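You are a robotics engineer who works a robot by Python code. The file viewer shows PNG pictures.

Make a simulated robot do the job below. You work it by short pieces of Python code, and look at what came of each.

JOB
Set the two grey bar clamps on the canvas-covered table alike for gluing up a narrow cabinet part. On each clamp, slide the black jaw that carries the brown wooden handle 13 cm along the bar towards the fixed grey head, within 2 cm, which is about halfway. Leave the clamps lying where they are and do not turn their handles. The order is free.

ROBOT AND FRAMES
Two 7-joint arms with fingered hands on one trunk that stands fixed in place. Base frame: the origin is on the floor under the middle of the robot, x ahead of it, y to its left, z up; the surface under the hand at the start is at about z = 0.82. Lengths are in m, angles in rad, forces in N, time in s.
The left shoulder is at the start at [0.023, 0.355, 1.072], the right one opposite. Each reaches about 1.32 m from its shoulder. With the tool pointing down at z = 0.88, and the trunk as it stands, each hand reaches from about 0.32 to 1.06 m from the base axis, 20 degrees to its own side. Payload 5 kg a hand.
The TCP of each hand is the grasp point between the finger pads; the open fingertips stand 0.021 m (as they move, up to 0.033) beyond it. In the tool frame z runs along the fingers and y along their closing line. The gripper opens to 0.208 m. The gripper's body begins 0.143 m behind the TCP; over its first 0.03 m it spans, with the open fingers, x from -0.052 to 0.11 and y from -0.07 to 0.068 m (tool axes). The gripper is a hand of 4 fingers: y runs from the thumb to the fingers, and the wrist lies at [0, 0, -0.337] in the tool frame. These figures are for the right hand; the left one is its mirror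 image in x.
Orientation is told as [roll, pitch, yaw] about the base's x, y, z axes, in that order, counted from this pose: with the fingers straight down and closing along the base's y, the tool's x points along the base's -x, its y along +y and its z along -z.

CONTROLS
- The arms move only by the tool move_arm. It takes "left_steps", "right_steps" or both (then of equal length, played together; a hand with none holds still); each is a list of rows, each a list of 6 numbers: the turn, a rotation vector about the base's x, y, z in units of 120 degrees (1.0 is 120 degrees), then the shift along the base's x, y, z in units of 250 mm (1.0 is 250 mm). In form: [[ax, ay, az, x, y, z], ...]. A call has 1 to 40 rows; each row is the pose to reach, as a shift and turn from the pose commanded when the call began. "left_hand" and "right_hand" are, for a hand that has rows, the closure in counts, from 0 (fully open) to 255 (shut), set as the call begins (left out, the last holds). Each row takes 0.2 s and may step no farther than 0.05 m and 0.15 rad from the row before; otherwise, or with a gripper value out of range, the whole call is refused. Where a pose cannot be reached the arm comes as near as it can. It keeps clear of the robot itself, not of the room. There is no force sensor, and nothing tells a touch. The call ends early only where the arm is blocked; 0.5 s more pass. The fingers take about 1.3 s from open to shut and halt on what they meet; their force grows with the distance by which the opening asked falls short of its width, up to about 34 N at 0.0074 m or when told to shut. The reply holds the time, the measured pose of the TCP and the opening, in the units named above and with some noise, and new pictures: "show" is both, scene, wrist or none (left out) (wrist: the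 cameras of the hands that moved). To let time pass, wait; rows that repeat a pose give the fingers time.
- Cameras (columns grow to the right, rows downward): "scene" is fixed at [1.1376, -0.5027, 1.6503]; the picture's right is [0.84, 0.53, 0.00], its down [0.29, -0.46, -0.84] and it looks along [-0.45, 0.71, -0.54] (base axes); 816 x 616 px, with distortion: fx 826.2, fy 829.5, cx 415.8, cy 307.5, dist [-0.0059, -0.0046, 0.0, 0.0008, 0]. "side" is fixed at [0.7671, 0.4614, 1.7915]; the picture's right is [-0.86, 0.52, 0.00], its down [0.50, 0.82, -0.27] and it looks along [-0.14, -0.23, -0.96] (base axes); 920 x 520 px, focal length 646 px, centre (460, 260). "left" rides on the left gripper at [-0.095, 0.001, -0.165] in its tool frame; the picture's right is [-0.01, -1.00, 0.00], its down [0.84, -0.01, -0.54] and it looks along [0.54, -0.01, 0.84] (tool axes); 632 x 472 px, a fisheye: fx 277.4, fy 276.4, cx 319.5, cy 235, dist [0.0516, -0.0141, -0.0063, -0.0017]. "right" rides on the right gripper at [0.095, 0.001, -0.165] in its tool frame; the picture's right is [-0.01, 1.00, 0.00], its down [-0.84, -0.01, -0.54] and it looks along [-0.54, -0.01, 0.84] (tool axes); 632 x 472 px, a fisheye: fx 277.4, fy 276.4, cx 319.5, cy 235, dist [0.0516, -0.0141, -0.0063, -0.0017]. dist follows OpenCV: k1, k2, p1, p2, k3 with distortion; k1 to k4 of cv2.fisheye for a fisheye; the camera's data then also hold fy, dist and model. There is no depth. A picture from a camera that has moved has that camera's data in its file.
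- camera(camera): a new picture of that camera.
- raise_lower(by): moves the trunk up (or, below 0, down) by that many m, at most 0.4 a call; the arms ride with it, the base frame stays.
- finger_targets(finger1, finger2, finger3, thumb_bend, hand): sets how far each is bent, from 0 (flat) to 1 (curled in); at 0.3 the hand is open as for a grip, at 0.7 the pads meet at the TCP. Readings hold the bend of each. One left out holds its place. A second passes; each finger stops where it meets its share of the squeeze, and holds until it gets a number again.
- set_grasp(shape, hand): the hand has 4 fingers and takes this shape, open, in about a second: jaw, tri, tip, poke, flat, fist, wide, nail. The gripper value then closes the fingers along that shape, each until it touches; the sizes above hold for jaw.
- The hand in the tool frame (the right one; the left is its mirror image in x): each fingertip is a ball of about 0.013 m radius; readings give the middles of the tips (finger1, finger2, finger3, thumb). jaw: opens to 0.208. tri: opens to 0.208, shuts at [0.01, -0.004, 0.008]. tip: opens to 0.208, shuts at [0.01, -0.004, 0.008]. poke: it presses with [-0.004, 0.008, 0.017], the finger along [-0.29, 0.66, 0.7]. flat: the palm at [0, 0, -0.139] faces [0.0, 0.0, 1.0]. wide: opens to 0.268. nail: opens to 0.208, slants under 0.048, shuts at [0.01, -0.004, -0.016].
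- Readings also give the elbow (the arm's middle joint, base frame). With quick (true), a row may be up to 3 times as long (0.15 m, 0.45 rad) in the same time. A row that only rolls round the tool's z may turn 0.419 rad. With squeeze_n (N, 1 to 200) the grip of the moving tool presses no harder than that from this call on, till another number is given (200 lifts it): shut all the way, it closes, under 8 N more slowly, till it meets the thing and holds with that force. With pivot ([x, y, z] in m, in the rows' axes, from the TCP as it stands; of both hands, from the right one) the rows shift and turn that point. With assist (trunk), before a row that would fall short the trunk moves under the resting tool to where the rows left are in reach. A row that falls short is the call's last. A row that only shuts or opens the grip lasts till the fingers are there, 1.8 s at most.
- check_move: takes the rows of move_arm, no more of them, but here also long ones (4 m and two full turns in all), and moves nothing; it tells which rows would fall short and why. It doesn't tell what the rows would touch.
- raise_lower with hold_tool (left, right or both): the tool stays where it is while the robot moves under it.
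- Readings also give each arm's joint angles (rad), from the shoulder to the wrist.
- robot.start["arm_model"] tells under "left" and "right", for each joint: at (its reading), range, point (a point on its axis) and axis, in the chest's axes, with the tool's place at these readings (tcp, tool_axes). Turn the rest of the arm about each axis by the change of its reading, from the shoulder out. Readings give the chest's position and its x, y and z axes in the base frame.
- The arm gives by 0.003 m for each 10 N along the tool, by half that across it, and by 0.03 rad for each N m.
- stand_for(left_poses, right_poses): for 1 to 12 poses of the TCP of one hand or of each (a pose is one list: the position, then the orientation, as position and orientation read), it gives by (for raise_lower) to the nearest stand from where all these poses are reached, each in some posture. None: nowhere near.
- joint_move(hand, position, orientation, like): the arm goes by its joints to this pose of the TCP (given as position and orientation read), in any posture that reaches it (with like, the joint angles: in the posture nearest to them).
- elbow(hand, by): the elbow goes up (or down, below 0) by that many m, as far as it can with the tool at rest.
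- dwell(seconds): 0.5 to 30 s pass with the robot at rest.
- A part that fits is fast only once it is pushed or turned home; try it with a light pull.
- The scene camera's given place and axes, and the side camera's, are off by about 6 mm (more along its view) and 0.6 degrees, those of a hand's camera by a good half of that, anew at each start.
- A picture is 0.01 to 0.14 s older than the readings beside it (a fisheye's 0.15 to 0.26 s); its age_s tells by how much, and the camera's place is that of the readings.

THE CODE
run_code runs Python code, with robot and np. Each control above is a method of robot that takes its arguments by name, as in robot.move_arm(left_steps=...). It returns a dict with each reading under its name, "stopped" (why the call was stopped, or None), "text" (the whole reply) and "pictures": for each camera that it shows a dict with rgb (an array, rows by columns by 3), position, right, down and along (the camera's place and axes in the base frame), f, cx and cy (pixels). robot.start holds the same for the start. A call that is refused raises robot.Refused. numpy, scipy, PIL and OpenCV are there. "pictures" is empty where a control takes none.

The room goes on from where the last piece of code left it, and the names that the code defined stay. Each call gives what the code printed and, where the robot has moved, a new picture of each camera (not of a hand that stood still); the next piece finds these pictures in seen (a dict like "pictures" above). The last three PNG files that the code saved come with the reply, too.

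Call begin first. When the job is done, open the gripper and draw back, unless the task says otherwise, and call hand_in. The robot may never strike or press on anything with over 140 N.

Request:
begin()

```text
The code runs in /workdir/runs/start0.
clock: 0.0
left_position: [0.5832, 0.6736, 1.0781]
left_orientation: [0.0, 0.0, 0.422]
left_opening: 0.2078
left_shape: jaw
left_bend: [0.3, 0.3, 0.3, 0.3]
left_fingertips: [[-0.0293, 0.1166, 0.0078], [0.0292, 0.1167, 0.008], [0.0287, -0.1174, 0.0082], [-0.0288, -0.1167, 0.008]]
left_joint angles: [-0.188, 2.215, 0.333, 1.621, 2.204, -1.609, 2.232]
left_elbow: [0.1189, 0.757, 1.3744]
right_position: [0.7247, 0.0011, 1.0447]
right_orientation: [0.002, 0.0, 0.421]
right_opening: 0.2078
right_shape: jaw
right_bend: [0.3, 0.3, 0.3, 0.3]
right_fingertips: [[0.0292, 0.1163, 0.0083], [-0.0294, 0.1157, 0.0093], [-0.0291, -0.1164, 0.008], [0.0289, -0.1168, 0.0083]]
right_joint angles: [2.058, 0.147, -1.665, 1.22, -1.121, 1.71, 2.232]
right_elbow: [0.479, -0.3937, 1.3021]
trunk travel left (down, up): [-0.45, 0.171]
chest position: [0.0025, -0.001, 1.0699]
chest axes: [[0.9999, 0.0, -0.0122], [0.0, 1.0, 0.0], [0.0122, 0.0, 0.9999]]
at 0 s; pictures: scene, right, left, side
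```

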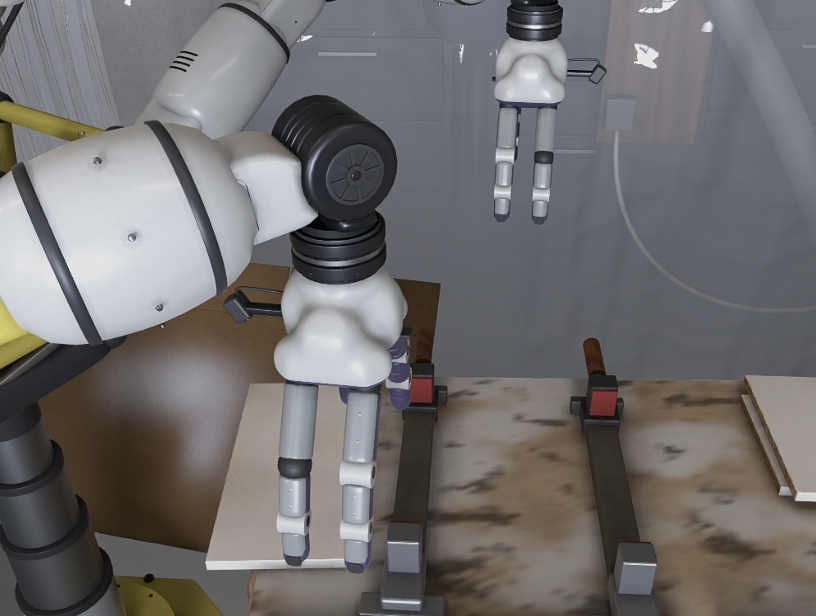

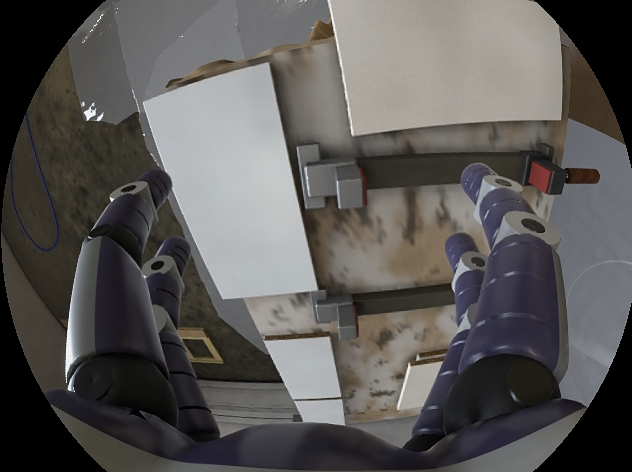

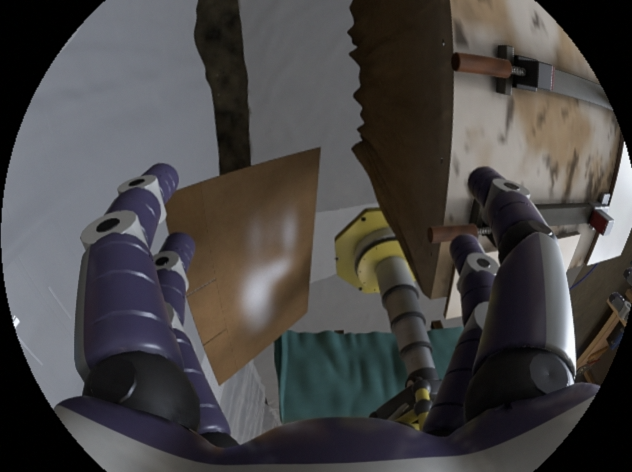

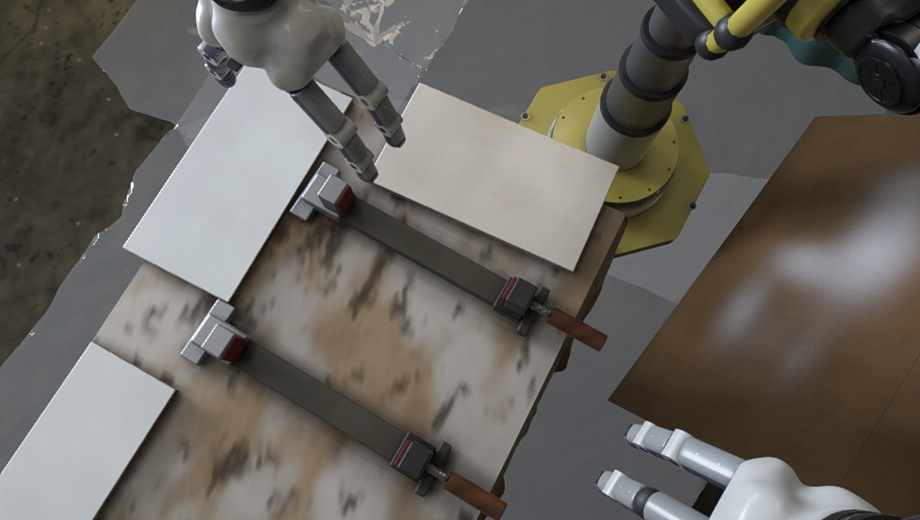

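```python
import numpy as np, cv2, json
from PIL import Image
S=robot.start
print(S.keys())
for k,v in S['pictures'].items():
    print(k,{a:(b if a!='rgb' else b.shape) for a,b in v.items()})
print(S['arm_model'])
P0=S['pictures']
def crop(p,box,scale,name):
    im=Image.fromarray(p['rgb'] if isinstance(p,dict) else p).crop(box)
    im=im.resize((int(im.width*scale),int(im.height*scale)),Image.BICUBIC); im.save(name)
crop(P0['side'],(270,140,630,380),3.5,'a.png')
crop(P0['side'],(160,280,520,520),3.5,'b.png')
crop(P0['scene'],(340,310,700,616),3.5,'c.png')
```

```text
dict_keys(['stopped', 'text', 'clock', 'left_position', 'left_orientation', 'left_opening', 'left_shape', 'left_bend', 'left_fingertips', 'left_joint angles', 'left_elbow', 'right_position', 'right_orientation', 'right_opening', 'right_shape', 'right_bend', 'right_fingertips', 'right_joint angles', 'right_elbow', 'trunk travel left (down, up)', 'chest position', 'chest axes', 'pictures', 'arm_model'])
scene {'position': array([ 1.1376, -0.5027,  1.6503]), 'right': array([0.8449, 0.5349, 0.    ]), 'down': array([ 0.2887, -0.456 , -0.8418]), 'along': array([-0.4503,  0.7113, -0.5397]), 'f': 826.2, 'cx': 415.8, 'cy': 307.5, 'fy': 829.5, 'dist': array([-0.0059, -0.0046,  0.    ,  0.0008,  0.    ]), 'model': 'radial', 'age_s': 0.11, 'rgb': (616, 816, 3)}
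right {'position': array([ 0.6371, -0.037 ,  1.2117]), 'right': array([-3.948e-01,  9.187e-01,  8.000e-04]), 'down': array([0.7736, 0.3319, 0.5398]), 'along': array([ 0.4956,  0.2137, -0.8419]), 'f': 277.4, 'cx': 319.5, 'cy': 235.0, 'fy': 276.4, 'dist': array([ 0.0516, -0.0141, -0.0063, -0.0017]), 'model': 'fisheye', 'age_s': 0.246, 'rgb': (472, 632, 3)}
left {'position': array([0.6704, 0.7136, 1.2431]), 'right': array([ 4.218e-01, -9.067e-01,  6.000e-04]), 'down': array([-0.7649, -0.3554,  0.5373]), 'along': array([-0.4869, -0.227 , -0.8435]), 'f': 277.4, 'cx': 319.5, 'cy': 235.0, 'fy': 276.4, 'dist': array([ 0.0516, -0.0141, -0.0063, -0.0017]), 'model': 'fisheye', 'age_s': 0.204, 'rgb': (472, 632, 3)}
side {'position': array([0.7671, 0.4614, 1.7915]), 'right': array([-0.8564,  0.5163,  0.    ]), 'down': array([ 0.497 ,  0.8244, -0.2708]), 'along': array([-0.1398, -0.2319, -0.9626]), 'f': 645.6, 'cx': 460.0, 'cy': 260.0, 'age_s': 0.095, 'rgb': (520, 920, 3)}
{'left': {'at': [-0.1885, 2.21517, 0.33371, 1.62124, 2.204, -1.60919, 2.23158], 'range': [[-1.15192, 2.96706], [-0.40143, 2.56563], [-2.56563, 2.56563], [0.03491, 2.51327], [-2.86234, 2.86234], [-2.00713, 2.00713], [-3.00197, 3.00197]], 'point': [[0.0201, 0.2686, 0.0], [0.0201, 0.3553, 0.0], [0.0373, 0.4775, 0.0902], [0.1137, 0.7554, 0.3037], [0.2658, 0.7491, 0.3333], [0.5762, 0.6733, 0.3494], [0.5768, 0.6733, 0.2944]], 'axis': [[0.0, -1.0, 0.0], [0.9823, 0.0, -0.1874], [-0.1126, -0.7995, -0.5901], [0.1802, 0.5676, -0.8034], [-0.9703, 0.2368, -0.0504], [-0.2369, -0.9715, -0.003], [-0.0124, -0.0001, 0.9999]], 'slides': [False, False, False, False, False, False, False], 'tcp': [0.5803, 0.6734, 0.0123], 'tool_axes': [[-0.9124, -0.4092, -0.0113], [-0.4092, 0.9124, -0.005], [0.0124, 0.0001, -0.9999]]}, 'right': {'at': [2.05757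, 0.14713, -1.66574, 1.21999, -1.12102, 1.71007, 2.23158], 'range': [[-1.15192, 2.96706], [-0.40143, 2.56563], [-2.56563, 2.56563], [0.03491, 2.51327], [-2.86234, 2.86234], [-2.00713, 2.00713], [-3.00197, 3.00197]], 'point': [[0.0201, -0.2686, 0.0], [0.0201, -0.3553, 0.0], [0.1537, -0.3777, 0.0707], [0.472, -0.3935, 0.2352], [0.5701, -0.2795, 0.2733], [0.7183, 0.0001, 0.3195], [0.7189, 0.0001, 0.2645]], 'axis': [[0.0, -1.0, 0.0], [0.4677, 0.0, -0.8839], [0.8743, -0.1467, 0.4627], [-0.4533, 0.0938, 0.8864], [0.4632, 0.8744, 0.1444], [-0.8829, 0.4695, -0.0106], [0.0121, 0.0, -0.9999]], 'slides': [False, False, False, False, False, False, False], 'tcp': [0.7223, 0.0002, -0.0176], 'tool_axes': [[-0.9125, -0.4089, -0.011], [-0.4089, 0.9126, -0.0049], [0.0121, 0.0, -0.9999]]}}
at 0 s; pictures: a.png, b.png, c.png
```

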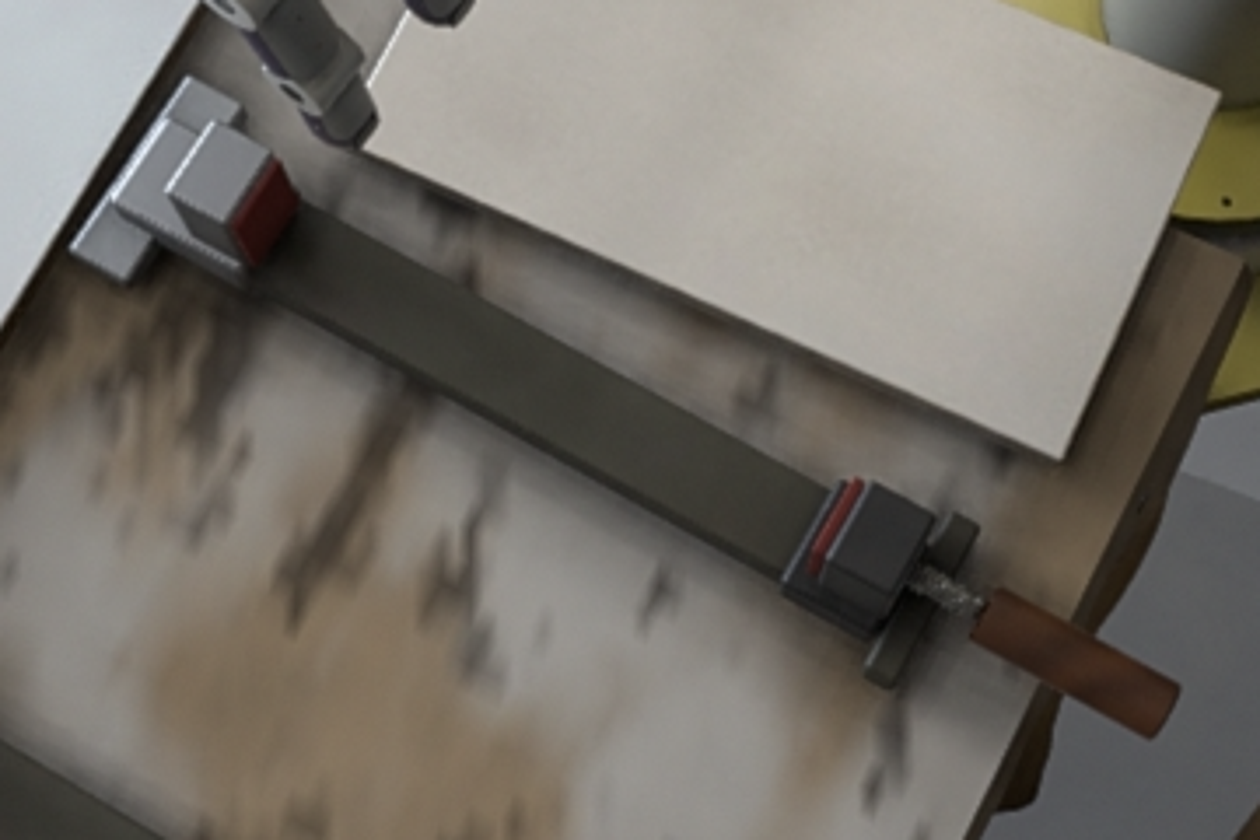

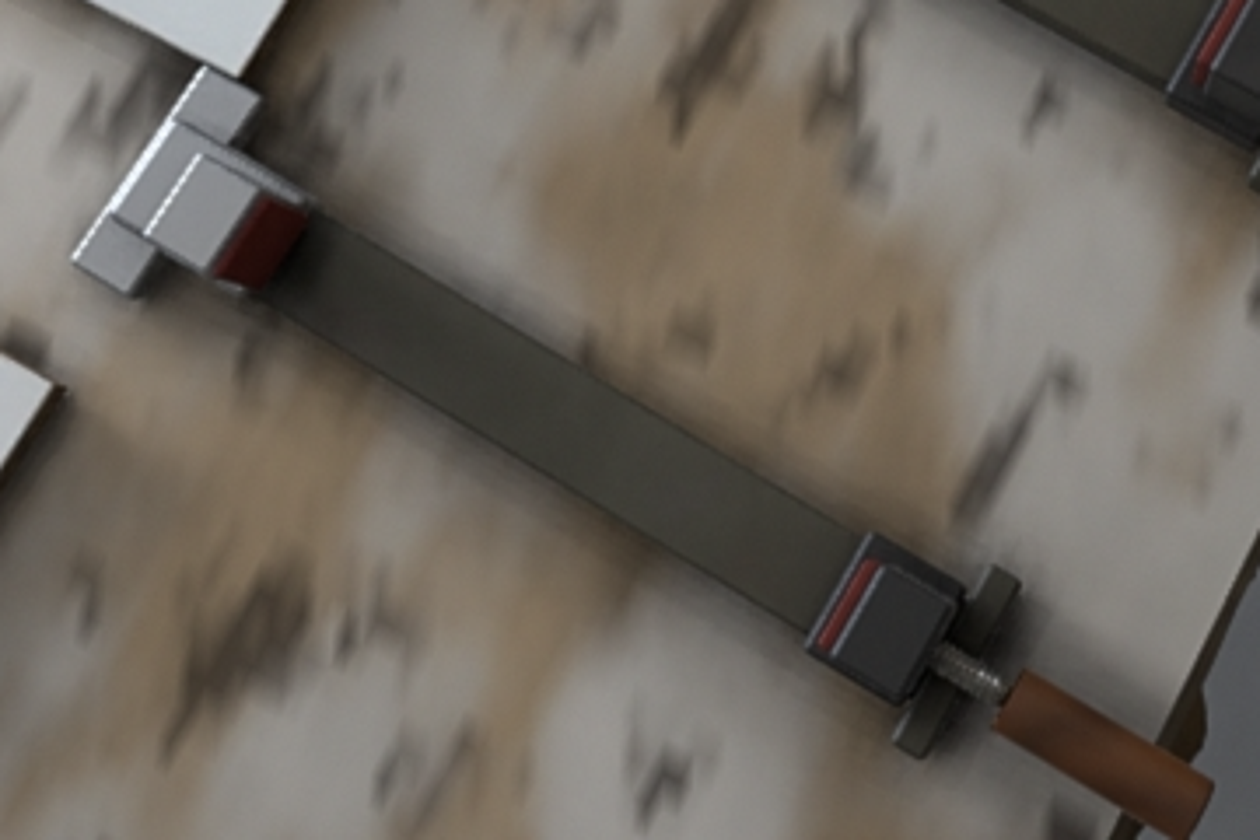

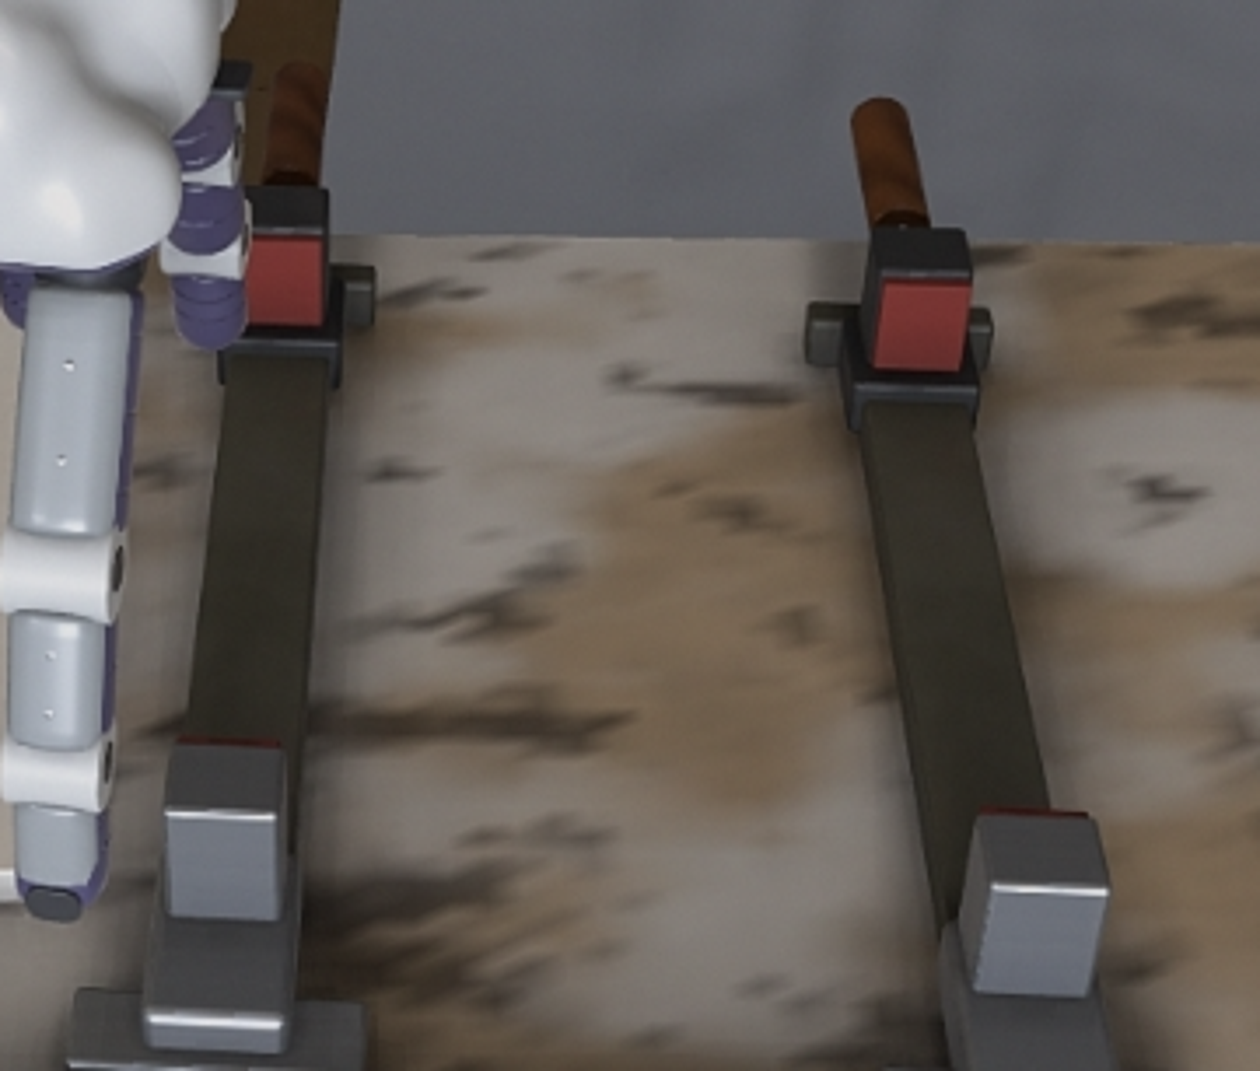

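```python
def ray(p,u,v):
    f=p['f']; fy=p.get('fy',f)
    K=np.array([[f,0,p['cx']],[0,fy,p['cy']],[0,0,1.]])
    pt=np.array([[[u,v]]],float)
    m=p.get('model')
    if m=='fisheye':
        xd=(u-p['cx'])/f; yd=(v-p['cy'])/fy; td=np.hypot(xd,yd); k=p['dist']; t=td
        for _ in range(30):
            t=td/(1+k[0]*t**2+k[1]*t**4+k[2]*t**6+k[3]*t**8)
        s=np.sin(t)/max(td,1e-9); d=np.array([xd*s,yd*s,np.cos(t)])
    elif m=='radial':
        x,y=cv2.undistortPoints(pt,K,np.array(p['dist'],float))[0,0]; d=np.array([x,y,1])
    else:
        d=np.array([(u-p['cx'])/f,(v-p['cy'])/fy,1])
    w=d[0]*np.array(p['right'])+d[1]*np.array(p['down'])+d[2]*np.array(p['along'])
    return np.array(p['position'],float),w/np.linalg.norm(w)
def proj(p,X):
    X=np.array(X,float)-p['position']; c=np.array([X@p['right'],X@p['down'],X@p['along']])
    f=p['f']; fy=p.get('fy',f); m=p.get('model')
    if m=='fisheye':
        r=np.hypot(c[0],c[1]); t=np.arctan2(r,c[2]); k=p['dist']
        td=t*(1+k[0]*t**2+k[1]*t**4+k[2]*t**6+k[3]*t**8); x,y=c[:2]*td/max(r,1e-9)
    else:
        x,y=c[:2]/c[2]
        if m=='radial':
            k1,k2,p1,p2,k3=p['dist']; r2=x*x+y*y; g=1+k1*r2+k2*r2**2+k3*r2**3
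            x,y=x*g+2*p1*x*y+p2*(r2+2*x*x), y*g+p1*(r2+2*y*y)+2*p2*x*y
    return np.array([f*x+p['cx'],fy*y+p['cy']])
def tri(*obs):
    A=np.zeros((3,3));b=np.zeros(3);R=[]
    for p,u,v in obs:
        o,d=ray(p,u,v);M=np.eye(3)-np.outer(d,d);A+=M;b+=M@o;R.append((o,M))
    X=np.linalg.solve(A,b)
    return X,[round(float(np.linalg.norm(M@(X-o))),4) for o,M in R]
def onz(p,u,v,z):
    o,d=ray(p,u,v);return o+d*(z-o[2])/d[2]
def un(box,s,u,v): return (box[0]+(u+.5)/s-.5, box[1]+(v+.5)/s-.5)
np.set_printoptions(precision=4,suppress=True)
a=lambda u,v:(P0['side'],*un((270,140),3.5,u,v))
b=lambda u,v:(P0['side'],*un((160,280),3.5,u,v))
c=lambda u,v:(P0['scene'],*un((340,310),3.5,u,v))
for n,o in dict(
 A_blk_back_far=(a(888,598),c(328,188)),A_blk_front_far=(a(826,563),c(328,232)),
 A_grey1=(a(272,155),c(178,745)),A_grey2=(a(225,222),c(282,747)),A_grey3=(a(166,190),c(280,812)),A_grey4=(a(213,122),c(167,810)),
 B_blk1=(b(955,603),c(875,230)),B_blk2=(b(903,695),c(963,230)),B_blk3=(b(835,655),c(972,276)),B_blk4=(b(888,565),c(880,276)),
 B_grey1=(b(262,190),c(978,815)),B_grey2=(b(205,272),c(1090,817)),B_grey3=(b(145,235),c(1108,888)),B_grey4=(b(198,153),c(992,886)),
 A_hend=(a(1165,712),c(300,75)),B_hend=(b(1200,810),c(880,112)),
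 B_sleeve1=(b(872,535),c(853,388)),B_sleeve2=(b(807,645),c(978,388)),
 A_sleeve2=(a(783,580),c(340,343)),
 B_foot=(b(922,755),c(990,310)),B_foot2=(b(1020,580),c(808,305)),
 ).items():
    print(n,*tri(*o))
crop(P0['right'],(280,110,620,360),3.6,'a.png')
crop(P0['left'],(400,20,632,270),4,'b.png')
```

```text
A_blk_back_far [0.6106 0.3603 0.9054] [0.0107, 0.0107]
A_blk_front_far [0.6247 0.3356 0.9036] [0.0115, 0.0115]
A_grey1 [0.73   0.0652 0.901 ] [0.0106, 0.0106]
A_grey2 [0.7614 0.082  0.9025] [0.0107, 0.0107]
A_grey3 [0.7761 0.057  0.9032] [0.0109, 0.0109]
A_grey4 [0.7438 0.039  0.9017] [0.01, 0.01]
B_blk1 [0.8184 0.4586 0.9024] [0.0142, 0.0142]
B_blk2 [0.8512 0.4767 0.9035] [0.0137, 0.0137]
B_blk3 [0.8656 0.451  0.9019] [0.0132, 0.0132]
B_blk4 [0.8324 0.4331 0.9003] [0.0133, 0.0133]
B_grey1 [0.9722 0.1798 0.9007] [0.0117, 0.0117]
B_grey2 [1.0048 0.1976 0.9019] [0.0111, 0.0111]
B_grey3 [1.0192 0.1721 0.9017] [0.0114, 0.0114]
B_grey4 [0.9871 0.1534 0.9015] [0.0114, 0.0114]
A_hend [0.5372 0.4548 0.8838] [0.0115, 0.0115]
B_hend [0.7778 0.5706 0.8817] [0.0139, 0.0139]
B_sleeve1 [0.8338 0.4176 0.8515] [0.0121, 0.0121]
B_sleeve2 [0.8781 0.4413 0.8542] [0.0135, 0.0135]
A_sleeve2 [0.6365 0.3256 0.8554] [0.0123, 0.0123]
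B_foot [0.8611 0.5008 0.8481] [0.0144, 0.0144]
B_foot2 [0.7928 0.4636 0.8476] [0.0131, 0.0131]
at 0 s; pictures: a.png, b.png
```

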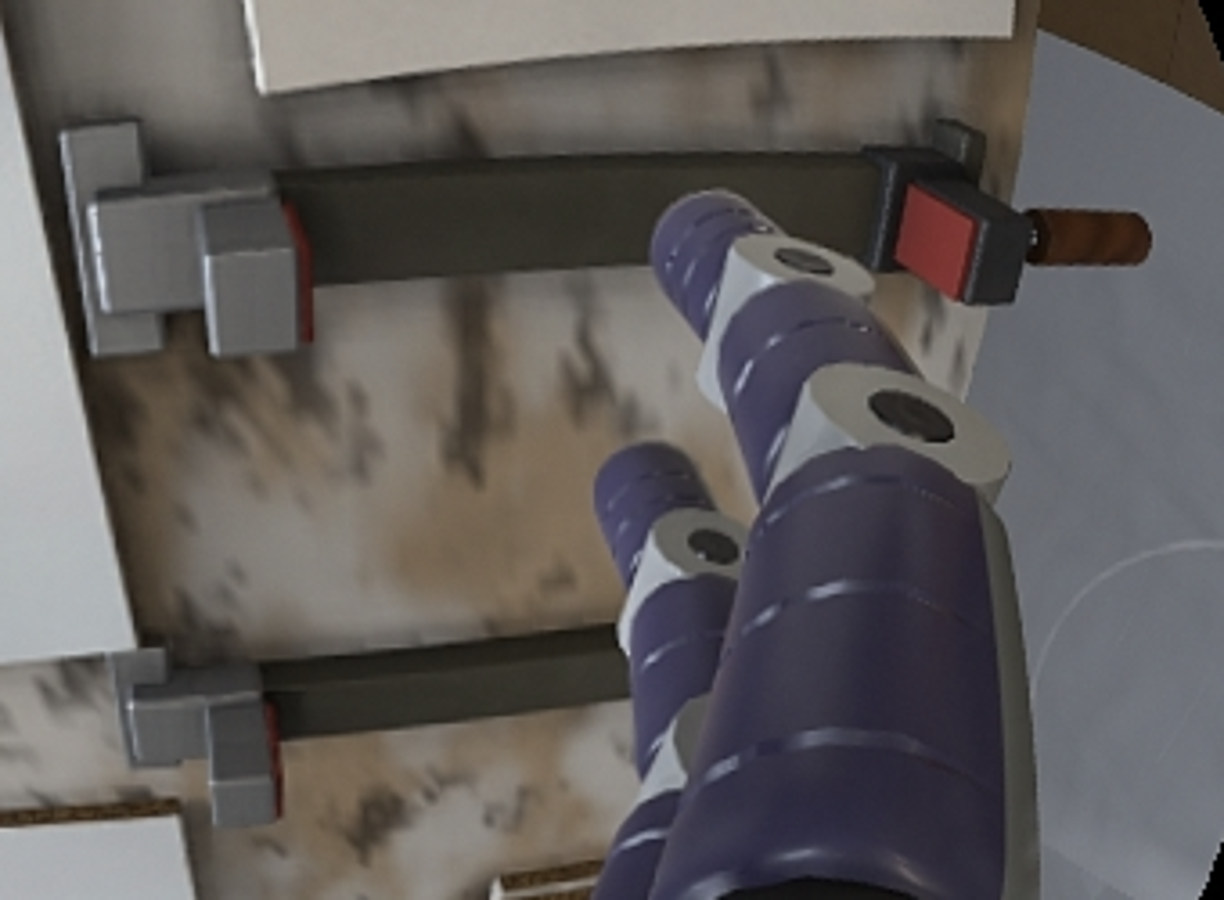

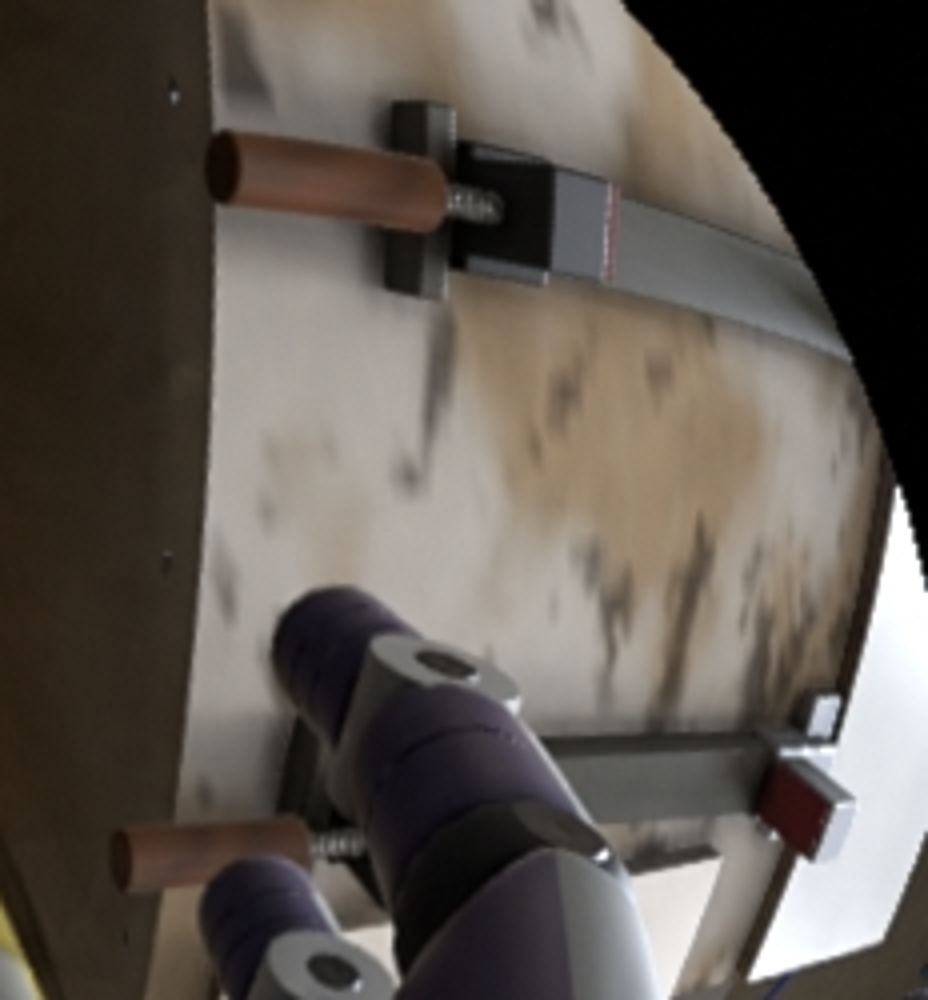

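```python
from scipy.spatial.transform import Rotation as Rot
R0=np.diag([-1.,1,-1])
def Rof(rpy): return Rot.from_euler('xyz',rpy).as_matrix()@R0
def rpyof(R): return Rot.from_matrix(R@R0.T).as_euler('xyz')
r=robot.set_grasp(shape='tip',hand='right'); print(r['text'])
r=robot.set_grasp(shape='tip',hand='left'); print(r['text'])
def tryit(**k):
    try:
        r=robot.stand_for(**k); print(k,'->',r['text'])
    except robot.Refused as e: print('refused',e)
tryit(right_poses=[[0.996,0.176,0.89,0,0,2.07]])
tryit(right_poses=[[0.996,0.176,0.89,0,0,0.5]])
tryit(right_poses=[[0.996,0.176,0.89,0,-0.5,0.5]])
tryit(right_poses=[[0.753,0.061,0.89,0,0,0.5]])
tryit(left_poses=[[0.842,0.455,0.89,0,0,-1.07],[0.905,0.34,0.89,0,0,-1.07],[0.602,0.339,0.89,0,0,-1.07]])
tryit(left_poses=[[0.842,0.455,0.89,0,0,2.07],[0.905,0.34,0.89,0,0,2.07],[0.602,0.339,0.89,0,0,2.07]])
```

```text
clock: 0.9
left_position: [0.5832, 0.6736, 1.0781]
left_orientation: [0.0, 0.0, 0.422]
left_opening: 0.2078
left_shape: jaw
left_bend: [0.3, 0.3, 0.3, 0.3]
left_fingertips: [[-0.0293, 0.1166, 0.0078], [0.0292, 0.1167, 0.008], [0.0287, -0.1174, 0.0082], [-0.0288, -0.1167, 0.008]]
left_joint angles: [-0.188, 2.215, 0.333, 1.621, 2.204, -1.609, 2.232]
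left_elbow: [0.1189, 0.757, 1.3744]
right_position: [0.7247, 0.0011, 1.0446]
right_orientation: [0.002, 0.0, 0.421]
right_opening: 0.2078
right_shape: tip
right_bend: [0.3, 0.3, 0.3, 0.3]
right_fingertips: [[0.0292, 0.1163, 0.0083], [-0.0294, 0.1157, 0.0093], [-0.0291, -0.1164, 0.008], [0.0289, -0.1168, 0.0083]]
right_joint angles: [2.058, 0.147, -1.665, 1.22, -1.121, 1.71, 2.232]
right_elbow: [0.479, -0.3937, 1.3021]
trunk travel left (down, up): [-0.45, 0.171]
chest position: [0.0025, -0.001, 1.0699]
chest axes: [[0.9999, 0.0, -0.0123], [0.0, 1.0, 0.0], [0.0123, 0.0, 0.9999]]
clock: 1.8
left_position: [0.5832, 0.6736, 1.0781]
left_orientation: [0.0, 0.0, 0.422]
left_opening: 0.2078
left_shape: tip
left_bend: [0.3, 0.3, 0.3, 0.3]
left_fingertips: [[-0.0293, 0.1166, 0.0078], [0.0292, 0.1167, 0.008], [0.0287, -0.1174, 0.0082], [-0.0288, -0.1167, 0.008]]
left_joint angles: [-0.188, 2.215, 0.333, 1.621, 2.204, -1.609, 2.232]
left_elbow: [0.1189, 0.757, 1.3744]
right_position: [0.7247, 0.0011, 1.0446]
right_orientation: [0.002, 0.0, 0.421]
right_opening: 0.2078
right_shape: tip
right_bend: [0.3, 0.3, 0.3, 0.3]
right_fingertips: [[0.0292, 0.1163, 0.0083], [-0.0294, 0.1157, 0.0093], [-0.0291, -0.1164, 0.008], [0.0289, -0.1168, 0.0083]]
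right_joint angles: [2.058, 0.147, -1.665, 1.22, -1.121, 1.71, 2.232]
right_elbow: [0.479, -0.3937, 1.3021]
trunk travel left (down, up): [-0.45, 0.171]
chest position: [0.0025, -0.001, 1.0699]
chest axes: [[0.9999, 0.0, -0.0123], [0.0, 1.0, 0.0], [0.0123, 0.0, 0.9999]]
{'right_poses': [[0.996, 0.176, 0.89, 0, 0, 2.07]]} -> by: None
{'right_poses': [[0.996, 0.176, 0.89, 0, 0, 0.5]]} -> by: None
{'right_poses': [[0.996, 0.176, 0.89, 0, -0.5, 0.5]]} -> by: None
{'right_poses': [[0.753, 0.061, 0.89, 0, 0, 0.5]]} -> by: 0.1
{'left_poses': [[0.842, 0.455, 0.89, 0, 0, -1.07], [0.905, 0.34, 0.89, 0, 0, -1.07], [0.602, 0.339, 0.89, 0, 0, -1.07]]} -> by: 0.1
{'left_poses': [[0.842, 0.455, 0.89, 0, 0, 2.07], [0.905, 0.34, 0.89, 0, 0, 2.07], [0.602, 0.339, 0.89, 0, 0, 2.07]]} -> by: 0.1
at 2 s; pictures: scene, side
```

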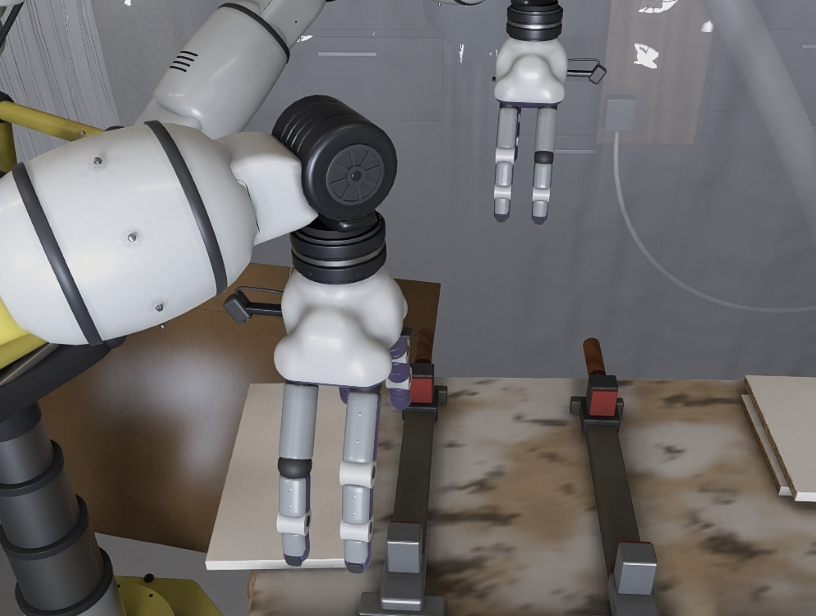

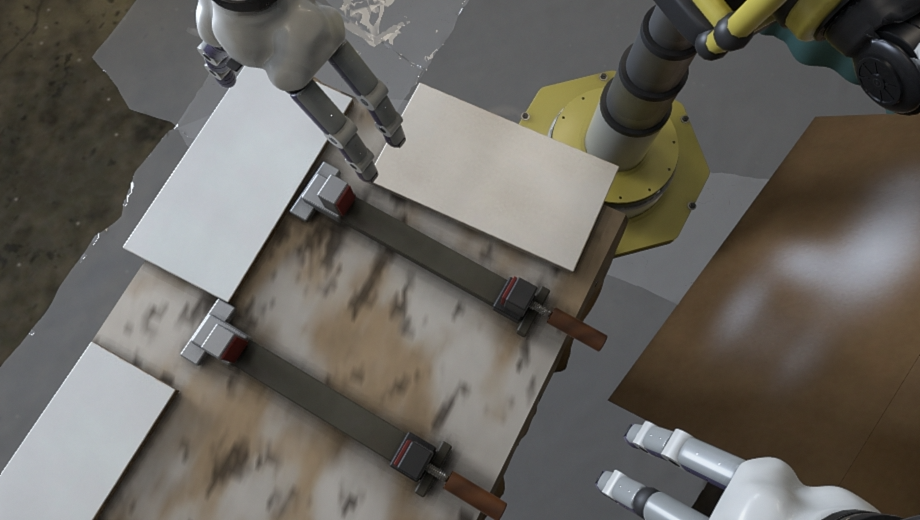

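```python
ST={'r':r}
CMD={h:(np.array(r[h+'_position']),Rof(r[h+'_orientation'])) for h in('left','right')}
def cur(h): return np.array(ST['r'][h+'_position']),Rof(ST['r'][h+'_orientation'])
def row(p0,Ra,p,R):
    return list(Rot.from_matrix(R@Ra.T).as_rotvec()/np.radians(120))+list((p-p0)/0.25)
def brief(r):
    for h in('left','right'):
        print(h,r[h+'_position'],r[h+'_orientation'],'open',r[h+'_opening'],'q',r[h+'_joint angles'],'elb',r[h+'_elbow'])
    print('stopped',r['stopped'],'chest',r['chest position'],'t',r['clock'])
def plan(h,p,R,n):
    p0,Ra=CMD[h]; rv=Rot.from_matrix(R@Ra.T).as_rotvec()
    return [list(rv*s/np.radians(120))+list((np.array(p)-p0)*s/0.25) for s in np.arange(1,n+1)/n]
def need(h,p,R,ds,da):
    p0,Ra=CMD[h]
    return int(max(1,np.ceil(np.linalg.norm(np.array(p)-p0)/ds),np.ceil(Rot.from_matrix(R@Ra.T).magnitude()/da)))
def go(left=None,right=None,ds=0.03,da=0.1,hold=0,quiet=False,**kw):
    T={h:t for h,t in(('left',left),('right',right)) if t is not None}
    T={h:(np.array(t[0],float),CMD[h][1] if t[1] is None else t[1]) for h,t in T.items()}
    n=max(need(h,*t,ds,da) for h,t in T.items())
    a={}
    for h,t in T.items():
        rows=plan(h,*t,n); a[h+'_steps']=[[float(x) for x in q] for q in rows+[rows[-1]]*hold]
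    r=robot.move_arm(**a,**kw); ST['r']=r
    for h,t in T.items():
        e=np.linalg.norm(cur(h)[0]-t[0])
        CMD[h]=t if (r['stopped'] is None) else cur(h)
        if e>0.004: print('!!',h,'off by',cur(h)[0]-t[0])
    if not quiet: brief(r)
    if r['stopped']: print(r['text'])
    return r
def chk(h,p,R,n=4):
    try:
        r=robot.check_move(**{h+'_steps':[[float(x) for x in q] for q in plan(h,p,R,n)]}); print(h,np.round(p,3),np.round(rpyof(R),2),'->',r['text'])
    except robot.Refused as e: print('refused',e)
for g in (150,200,255):
    r=go(right=CMD['right'],right_hand=g,hold=3,quiet=True); print(g,r['right_opening'],r['right_bend'],r['right_fingertips'])
for pit in(-0.4,-0.6,-0.8,-1.0):
    chk('right',np.array([0.996,0.176,0.89]),Rof([0,pit,0.5]))
```

```text
150 0.0849 [0.54, 0.54, 0.54, 0.53] [[0.0286, 0.0545, 0.0091], [-0.0289, 0.0552, 0.0088], [-0.0291, -0.0549, 0.0093], [0.0292, -0.0567, 0.0096]]
200 0.0445 [0.61, 0.61, 0.61, 0.61] [[0.0278, 0.0353, 0.009], [-0.0295, 0.0348, 0.0082], [-0.0294, -0.0346, 0.009], [0.0284, -0.0353, 0.008]]
255 0.0 [0.71, 0.71, 0.71, 0.7] [[0.0289, 0.0086, 0.0077], [-0.0293, 0.0085, 0.008], [-0.0284, -0.0084, 0.0081], [0.0287, -0.0097, 0.0077]]
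right [0.996 0.176 0.89 ] [-0.  -0.4  0.5] -> right hand would fall short: row 4 (row 4: the arm would meet the robot's body; short by 0.033 m and 0.035 rad; no clear posture reaches the last pose from here; it does with the tool turned by [0.122, -0.227, 0.0] rad about the base axes; with assist the robot looks for a place from which the rows are in reach)
right fingertips at the last pose, as now bent (base frame): [[0.971, 0.172, 0.873], [1.018, 0.197, 0.895], [1.027, 0.181, 0.895], [0.981, 0.155, 0.873]]
right [0.996 0.176 0.89 ] [ 0.  -0.6  0.5] -> every row is in reach
right fingertips at the last pose, as now bent (base frame): [[0.975, 0.174, 0.868], [1.017, 0.197, 0.901], [1.026, 0.181, 0.901], [0.984, 0.157, 0.868]]
right [0.996 0.176 0.89 ] [ 0.  -0.8  0.5] -> every row is in reach
right fingertips at the last pose, as now bent (base frame): [[0.979, 0.176, 0.865], [1.015, 0.195, 0.906], [1.024, 0.18, 0.906], [0.989, 0.159, 0.865]]
right [0.996 0.176 0.89 ] [ 0.  -1.   0.5] -> every row is in reach
right fingertips at the last pose, as now bent (base frame): [[0.984, 0.179, 0.862], [1.012, 0.194, 0.911], [1.02, 0.178, 0.911], [0.993, 0.162, 0.862]]
at 9 s; pictures: scene, right, side
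```

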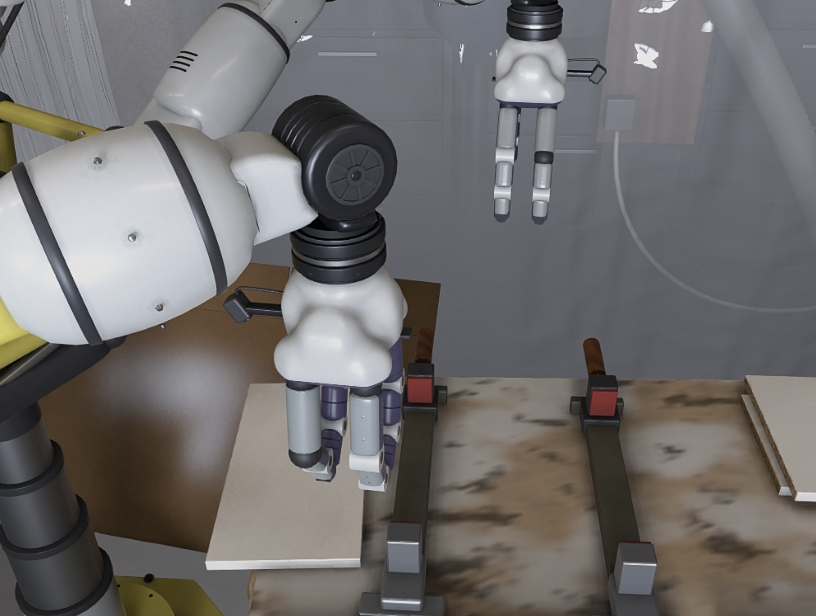

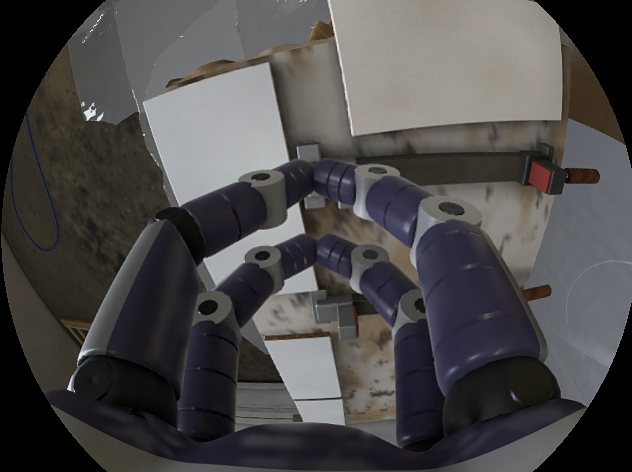

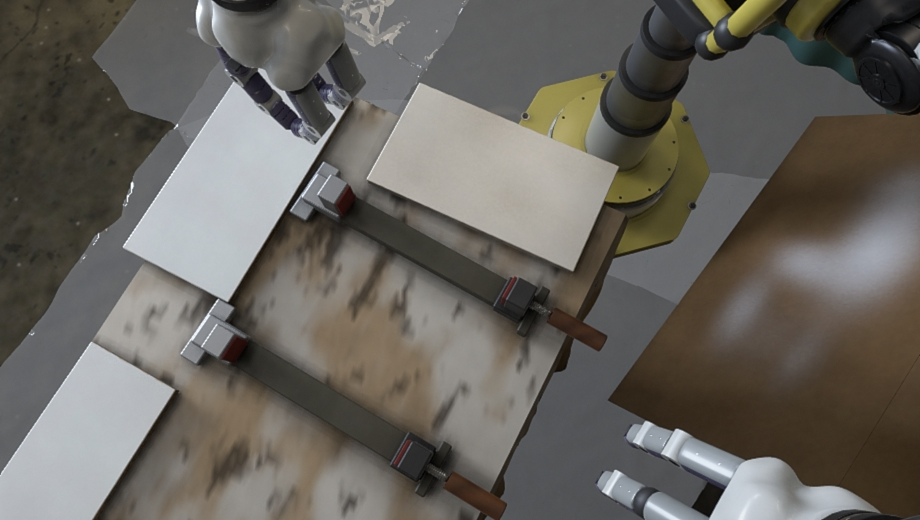

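```python
r=go(right=CMD['right'],right_hand=100,hold=3,quiet=True); print(r['right_shape'],r['right_opening'])
pL=CMD['left'][0]
r=go(left=(pL,Rof([0,0,-1.9])),da=0.3,left_hand=100)
r=go(left=(pL,Rof([0,0,2.07])),da=0.3)
u=np.array([-np.sin(0.5),np.cos(0.5),0]); w=np.array([np.cos(0.5),np.sin(0.5),0])
for p in ([0.60,0.36,1.02],[0.616,0.314,0.89],[0.68,0.2,0.89],[0.856,0.43,0.89],[0.92,0.315,0.89]):
    chk('left',np.array(p),Rof([0,0,2.07]),8)
```

```text
tip 0.1249
left [0.5831, 0.6734, 1.0783] [0.0, 0.003, -1.904] open 0.1268 q [-0.356, 2.051, 0.67, 1.625, 2.037, -1.78, 0.014] elb [0.1418, 0.7952, 1.3034]
right [0.7246, 0.0007, 1.0448] [0.002, 0.0, 0.421] open 0.125 q [2.056, 0.148, -1.667, 1.222, -1.121, 1.709, 2.232] elb [0.4794, -0.3946, 1.2994]
stopped None chest [0.0029, 0.0006, 1.0728] t 12.9
left [0.5836, 0.6719, 1.0785] [0.0, 0.002, 2.063] open 0.1269 q [-0.508, 1.984, 0.904, 1.62, 1.965, -1.873, -2.262] elb [0.1553, 0.8091, 1.261]
right [0.7245, 0.001, 1.0449] [0.002, 0.0, 0.421] open 0.125 q [2.059, 0.147, -1.665, 1.218, -1.121, 1.712, 2.231] elb [0.4781, -0.3924, 1.3024]
stopped None chest [0.0038, -0.0017, 1.071] t 15.1
left [0.6  0.36 1.02] [0.   0.   2.07] -> every row is in reach
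left fingertips at the last pose, as now bent (base frame): [[0.52, 0.349, 1.01], [0.547, 0.298, 1.01], [0.681, 0.371, 1.01], [0.653, 0.422, 1.01]]
left [0.616 0.314 0.89 ] [0.   0.   2.07] -> every row is in reach
left fingertips at the last pose, as now bent (base frame): [[0.536, 0.303, 0.88], [0.563, 0.252, 0.88], [0.697, 0.325, 0.88], [0.669, 0.376, 0.88]]
left [0.68 0.2  0.89] [0.   0.   2.07] -> every row is in reach
left fingertips at the last pose, as now bent (base frame): [[0.6, 0.189, 0.88], [0.627, 0.138, 0.88], [0.761, 0.211, 0.88], [0.733, 0.262, 0.88]]
left [0.856 0.43  0.89 ] [0.   0.   2.07] -> every row is in reach
left fingertips at the last pose, as now bent (base frame): [[0.776, 0.419, 0.88], [0.803, 0.368, 0.88], [0.937, 0.441, 0.88], [0.909, 0.492, 0.88]]
left [0.92  0.315 0.89 ] [0.   0.   2.07] -> left hand would fall short: row 7, 8 (row 7: joint 1, 2 at its end (1 is at the shoulder); short by 0.035 m and 0.0 rad; another posture of the arm reaches the last pose; with assist the robot looks for a place from which the rows are in reach)
left fingertips at the last pose, as now bent (base frame): [[0.84, 0.304, 0.88], [0.867, 0.253, 0.88], [1.001, 0.326, 0.88], [0.973, 0.377, 0.88]]
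at 15 s; pictures: scene, right, left, side
```

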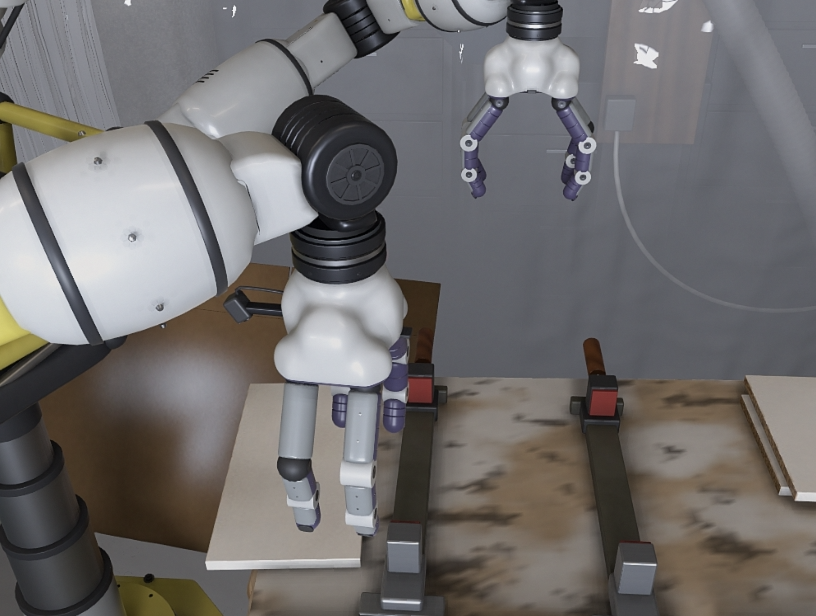

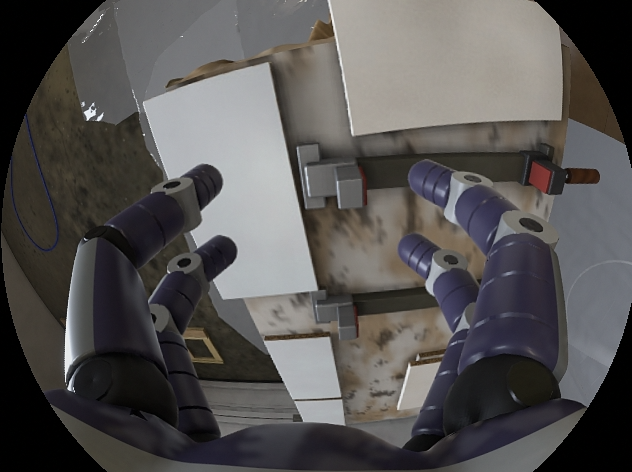

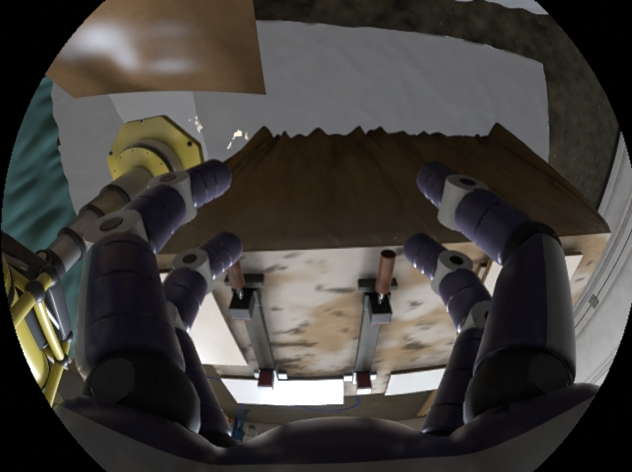

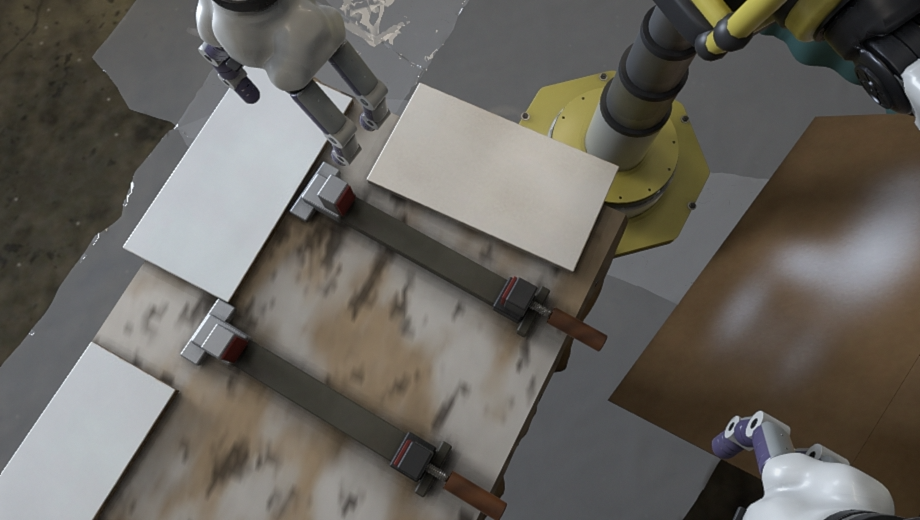

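```python
PIC={}
def snap(name,cams=('left','right','scene','side')):
    PIC[name]={c:robot.camera(camera=c)['pictures'][c] for c in cams}; return PIC[name]
RL=Rof([0,0,2.07])
r=go(left=([0.625,0.30,1.0],RL),right=([0.76,0.05,1.0],Rof([0,-0.2,0.5])))
robot.dwell(seconds=0.5)
s=snap('hA')
crop(s['left'],(200,60,440,330),4,'a.png'); crop(s['right'],(220,60,632,300),3,'b.png')
```

```text
left [0.6251, 0.3011, 0.9986] [-0.003, -0.008, 2.071] open 0.1269 q [-0.726, 2.457, 1.005, 1.822, 2.169, -1.47, -1.723] elb [0.3183, 0.6519, 1.3674]
right [0.7601, 0.0491, 1.0009] [-0.001, -0.2, 0.503] open 0.125 q [2.018, 0.161, -1.676, 1.335, -1.271, 1.485, 2.236] elb [0.4837, -0.3997, 1.2851]
stopped None chest [0.0024, 0.0007, 1.0722] t 18.1
at 19 s; pictures: scene, right, left, side, a.png, b.png
```

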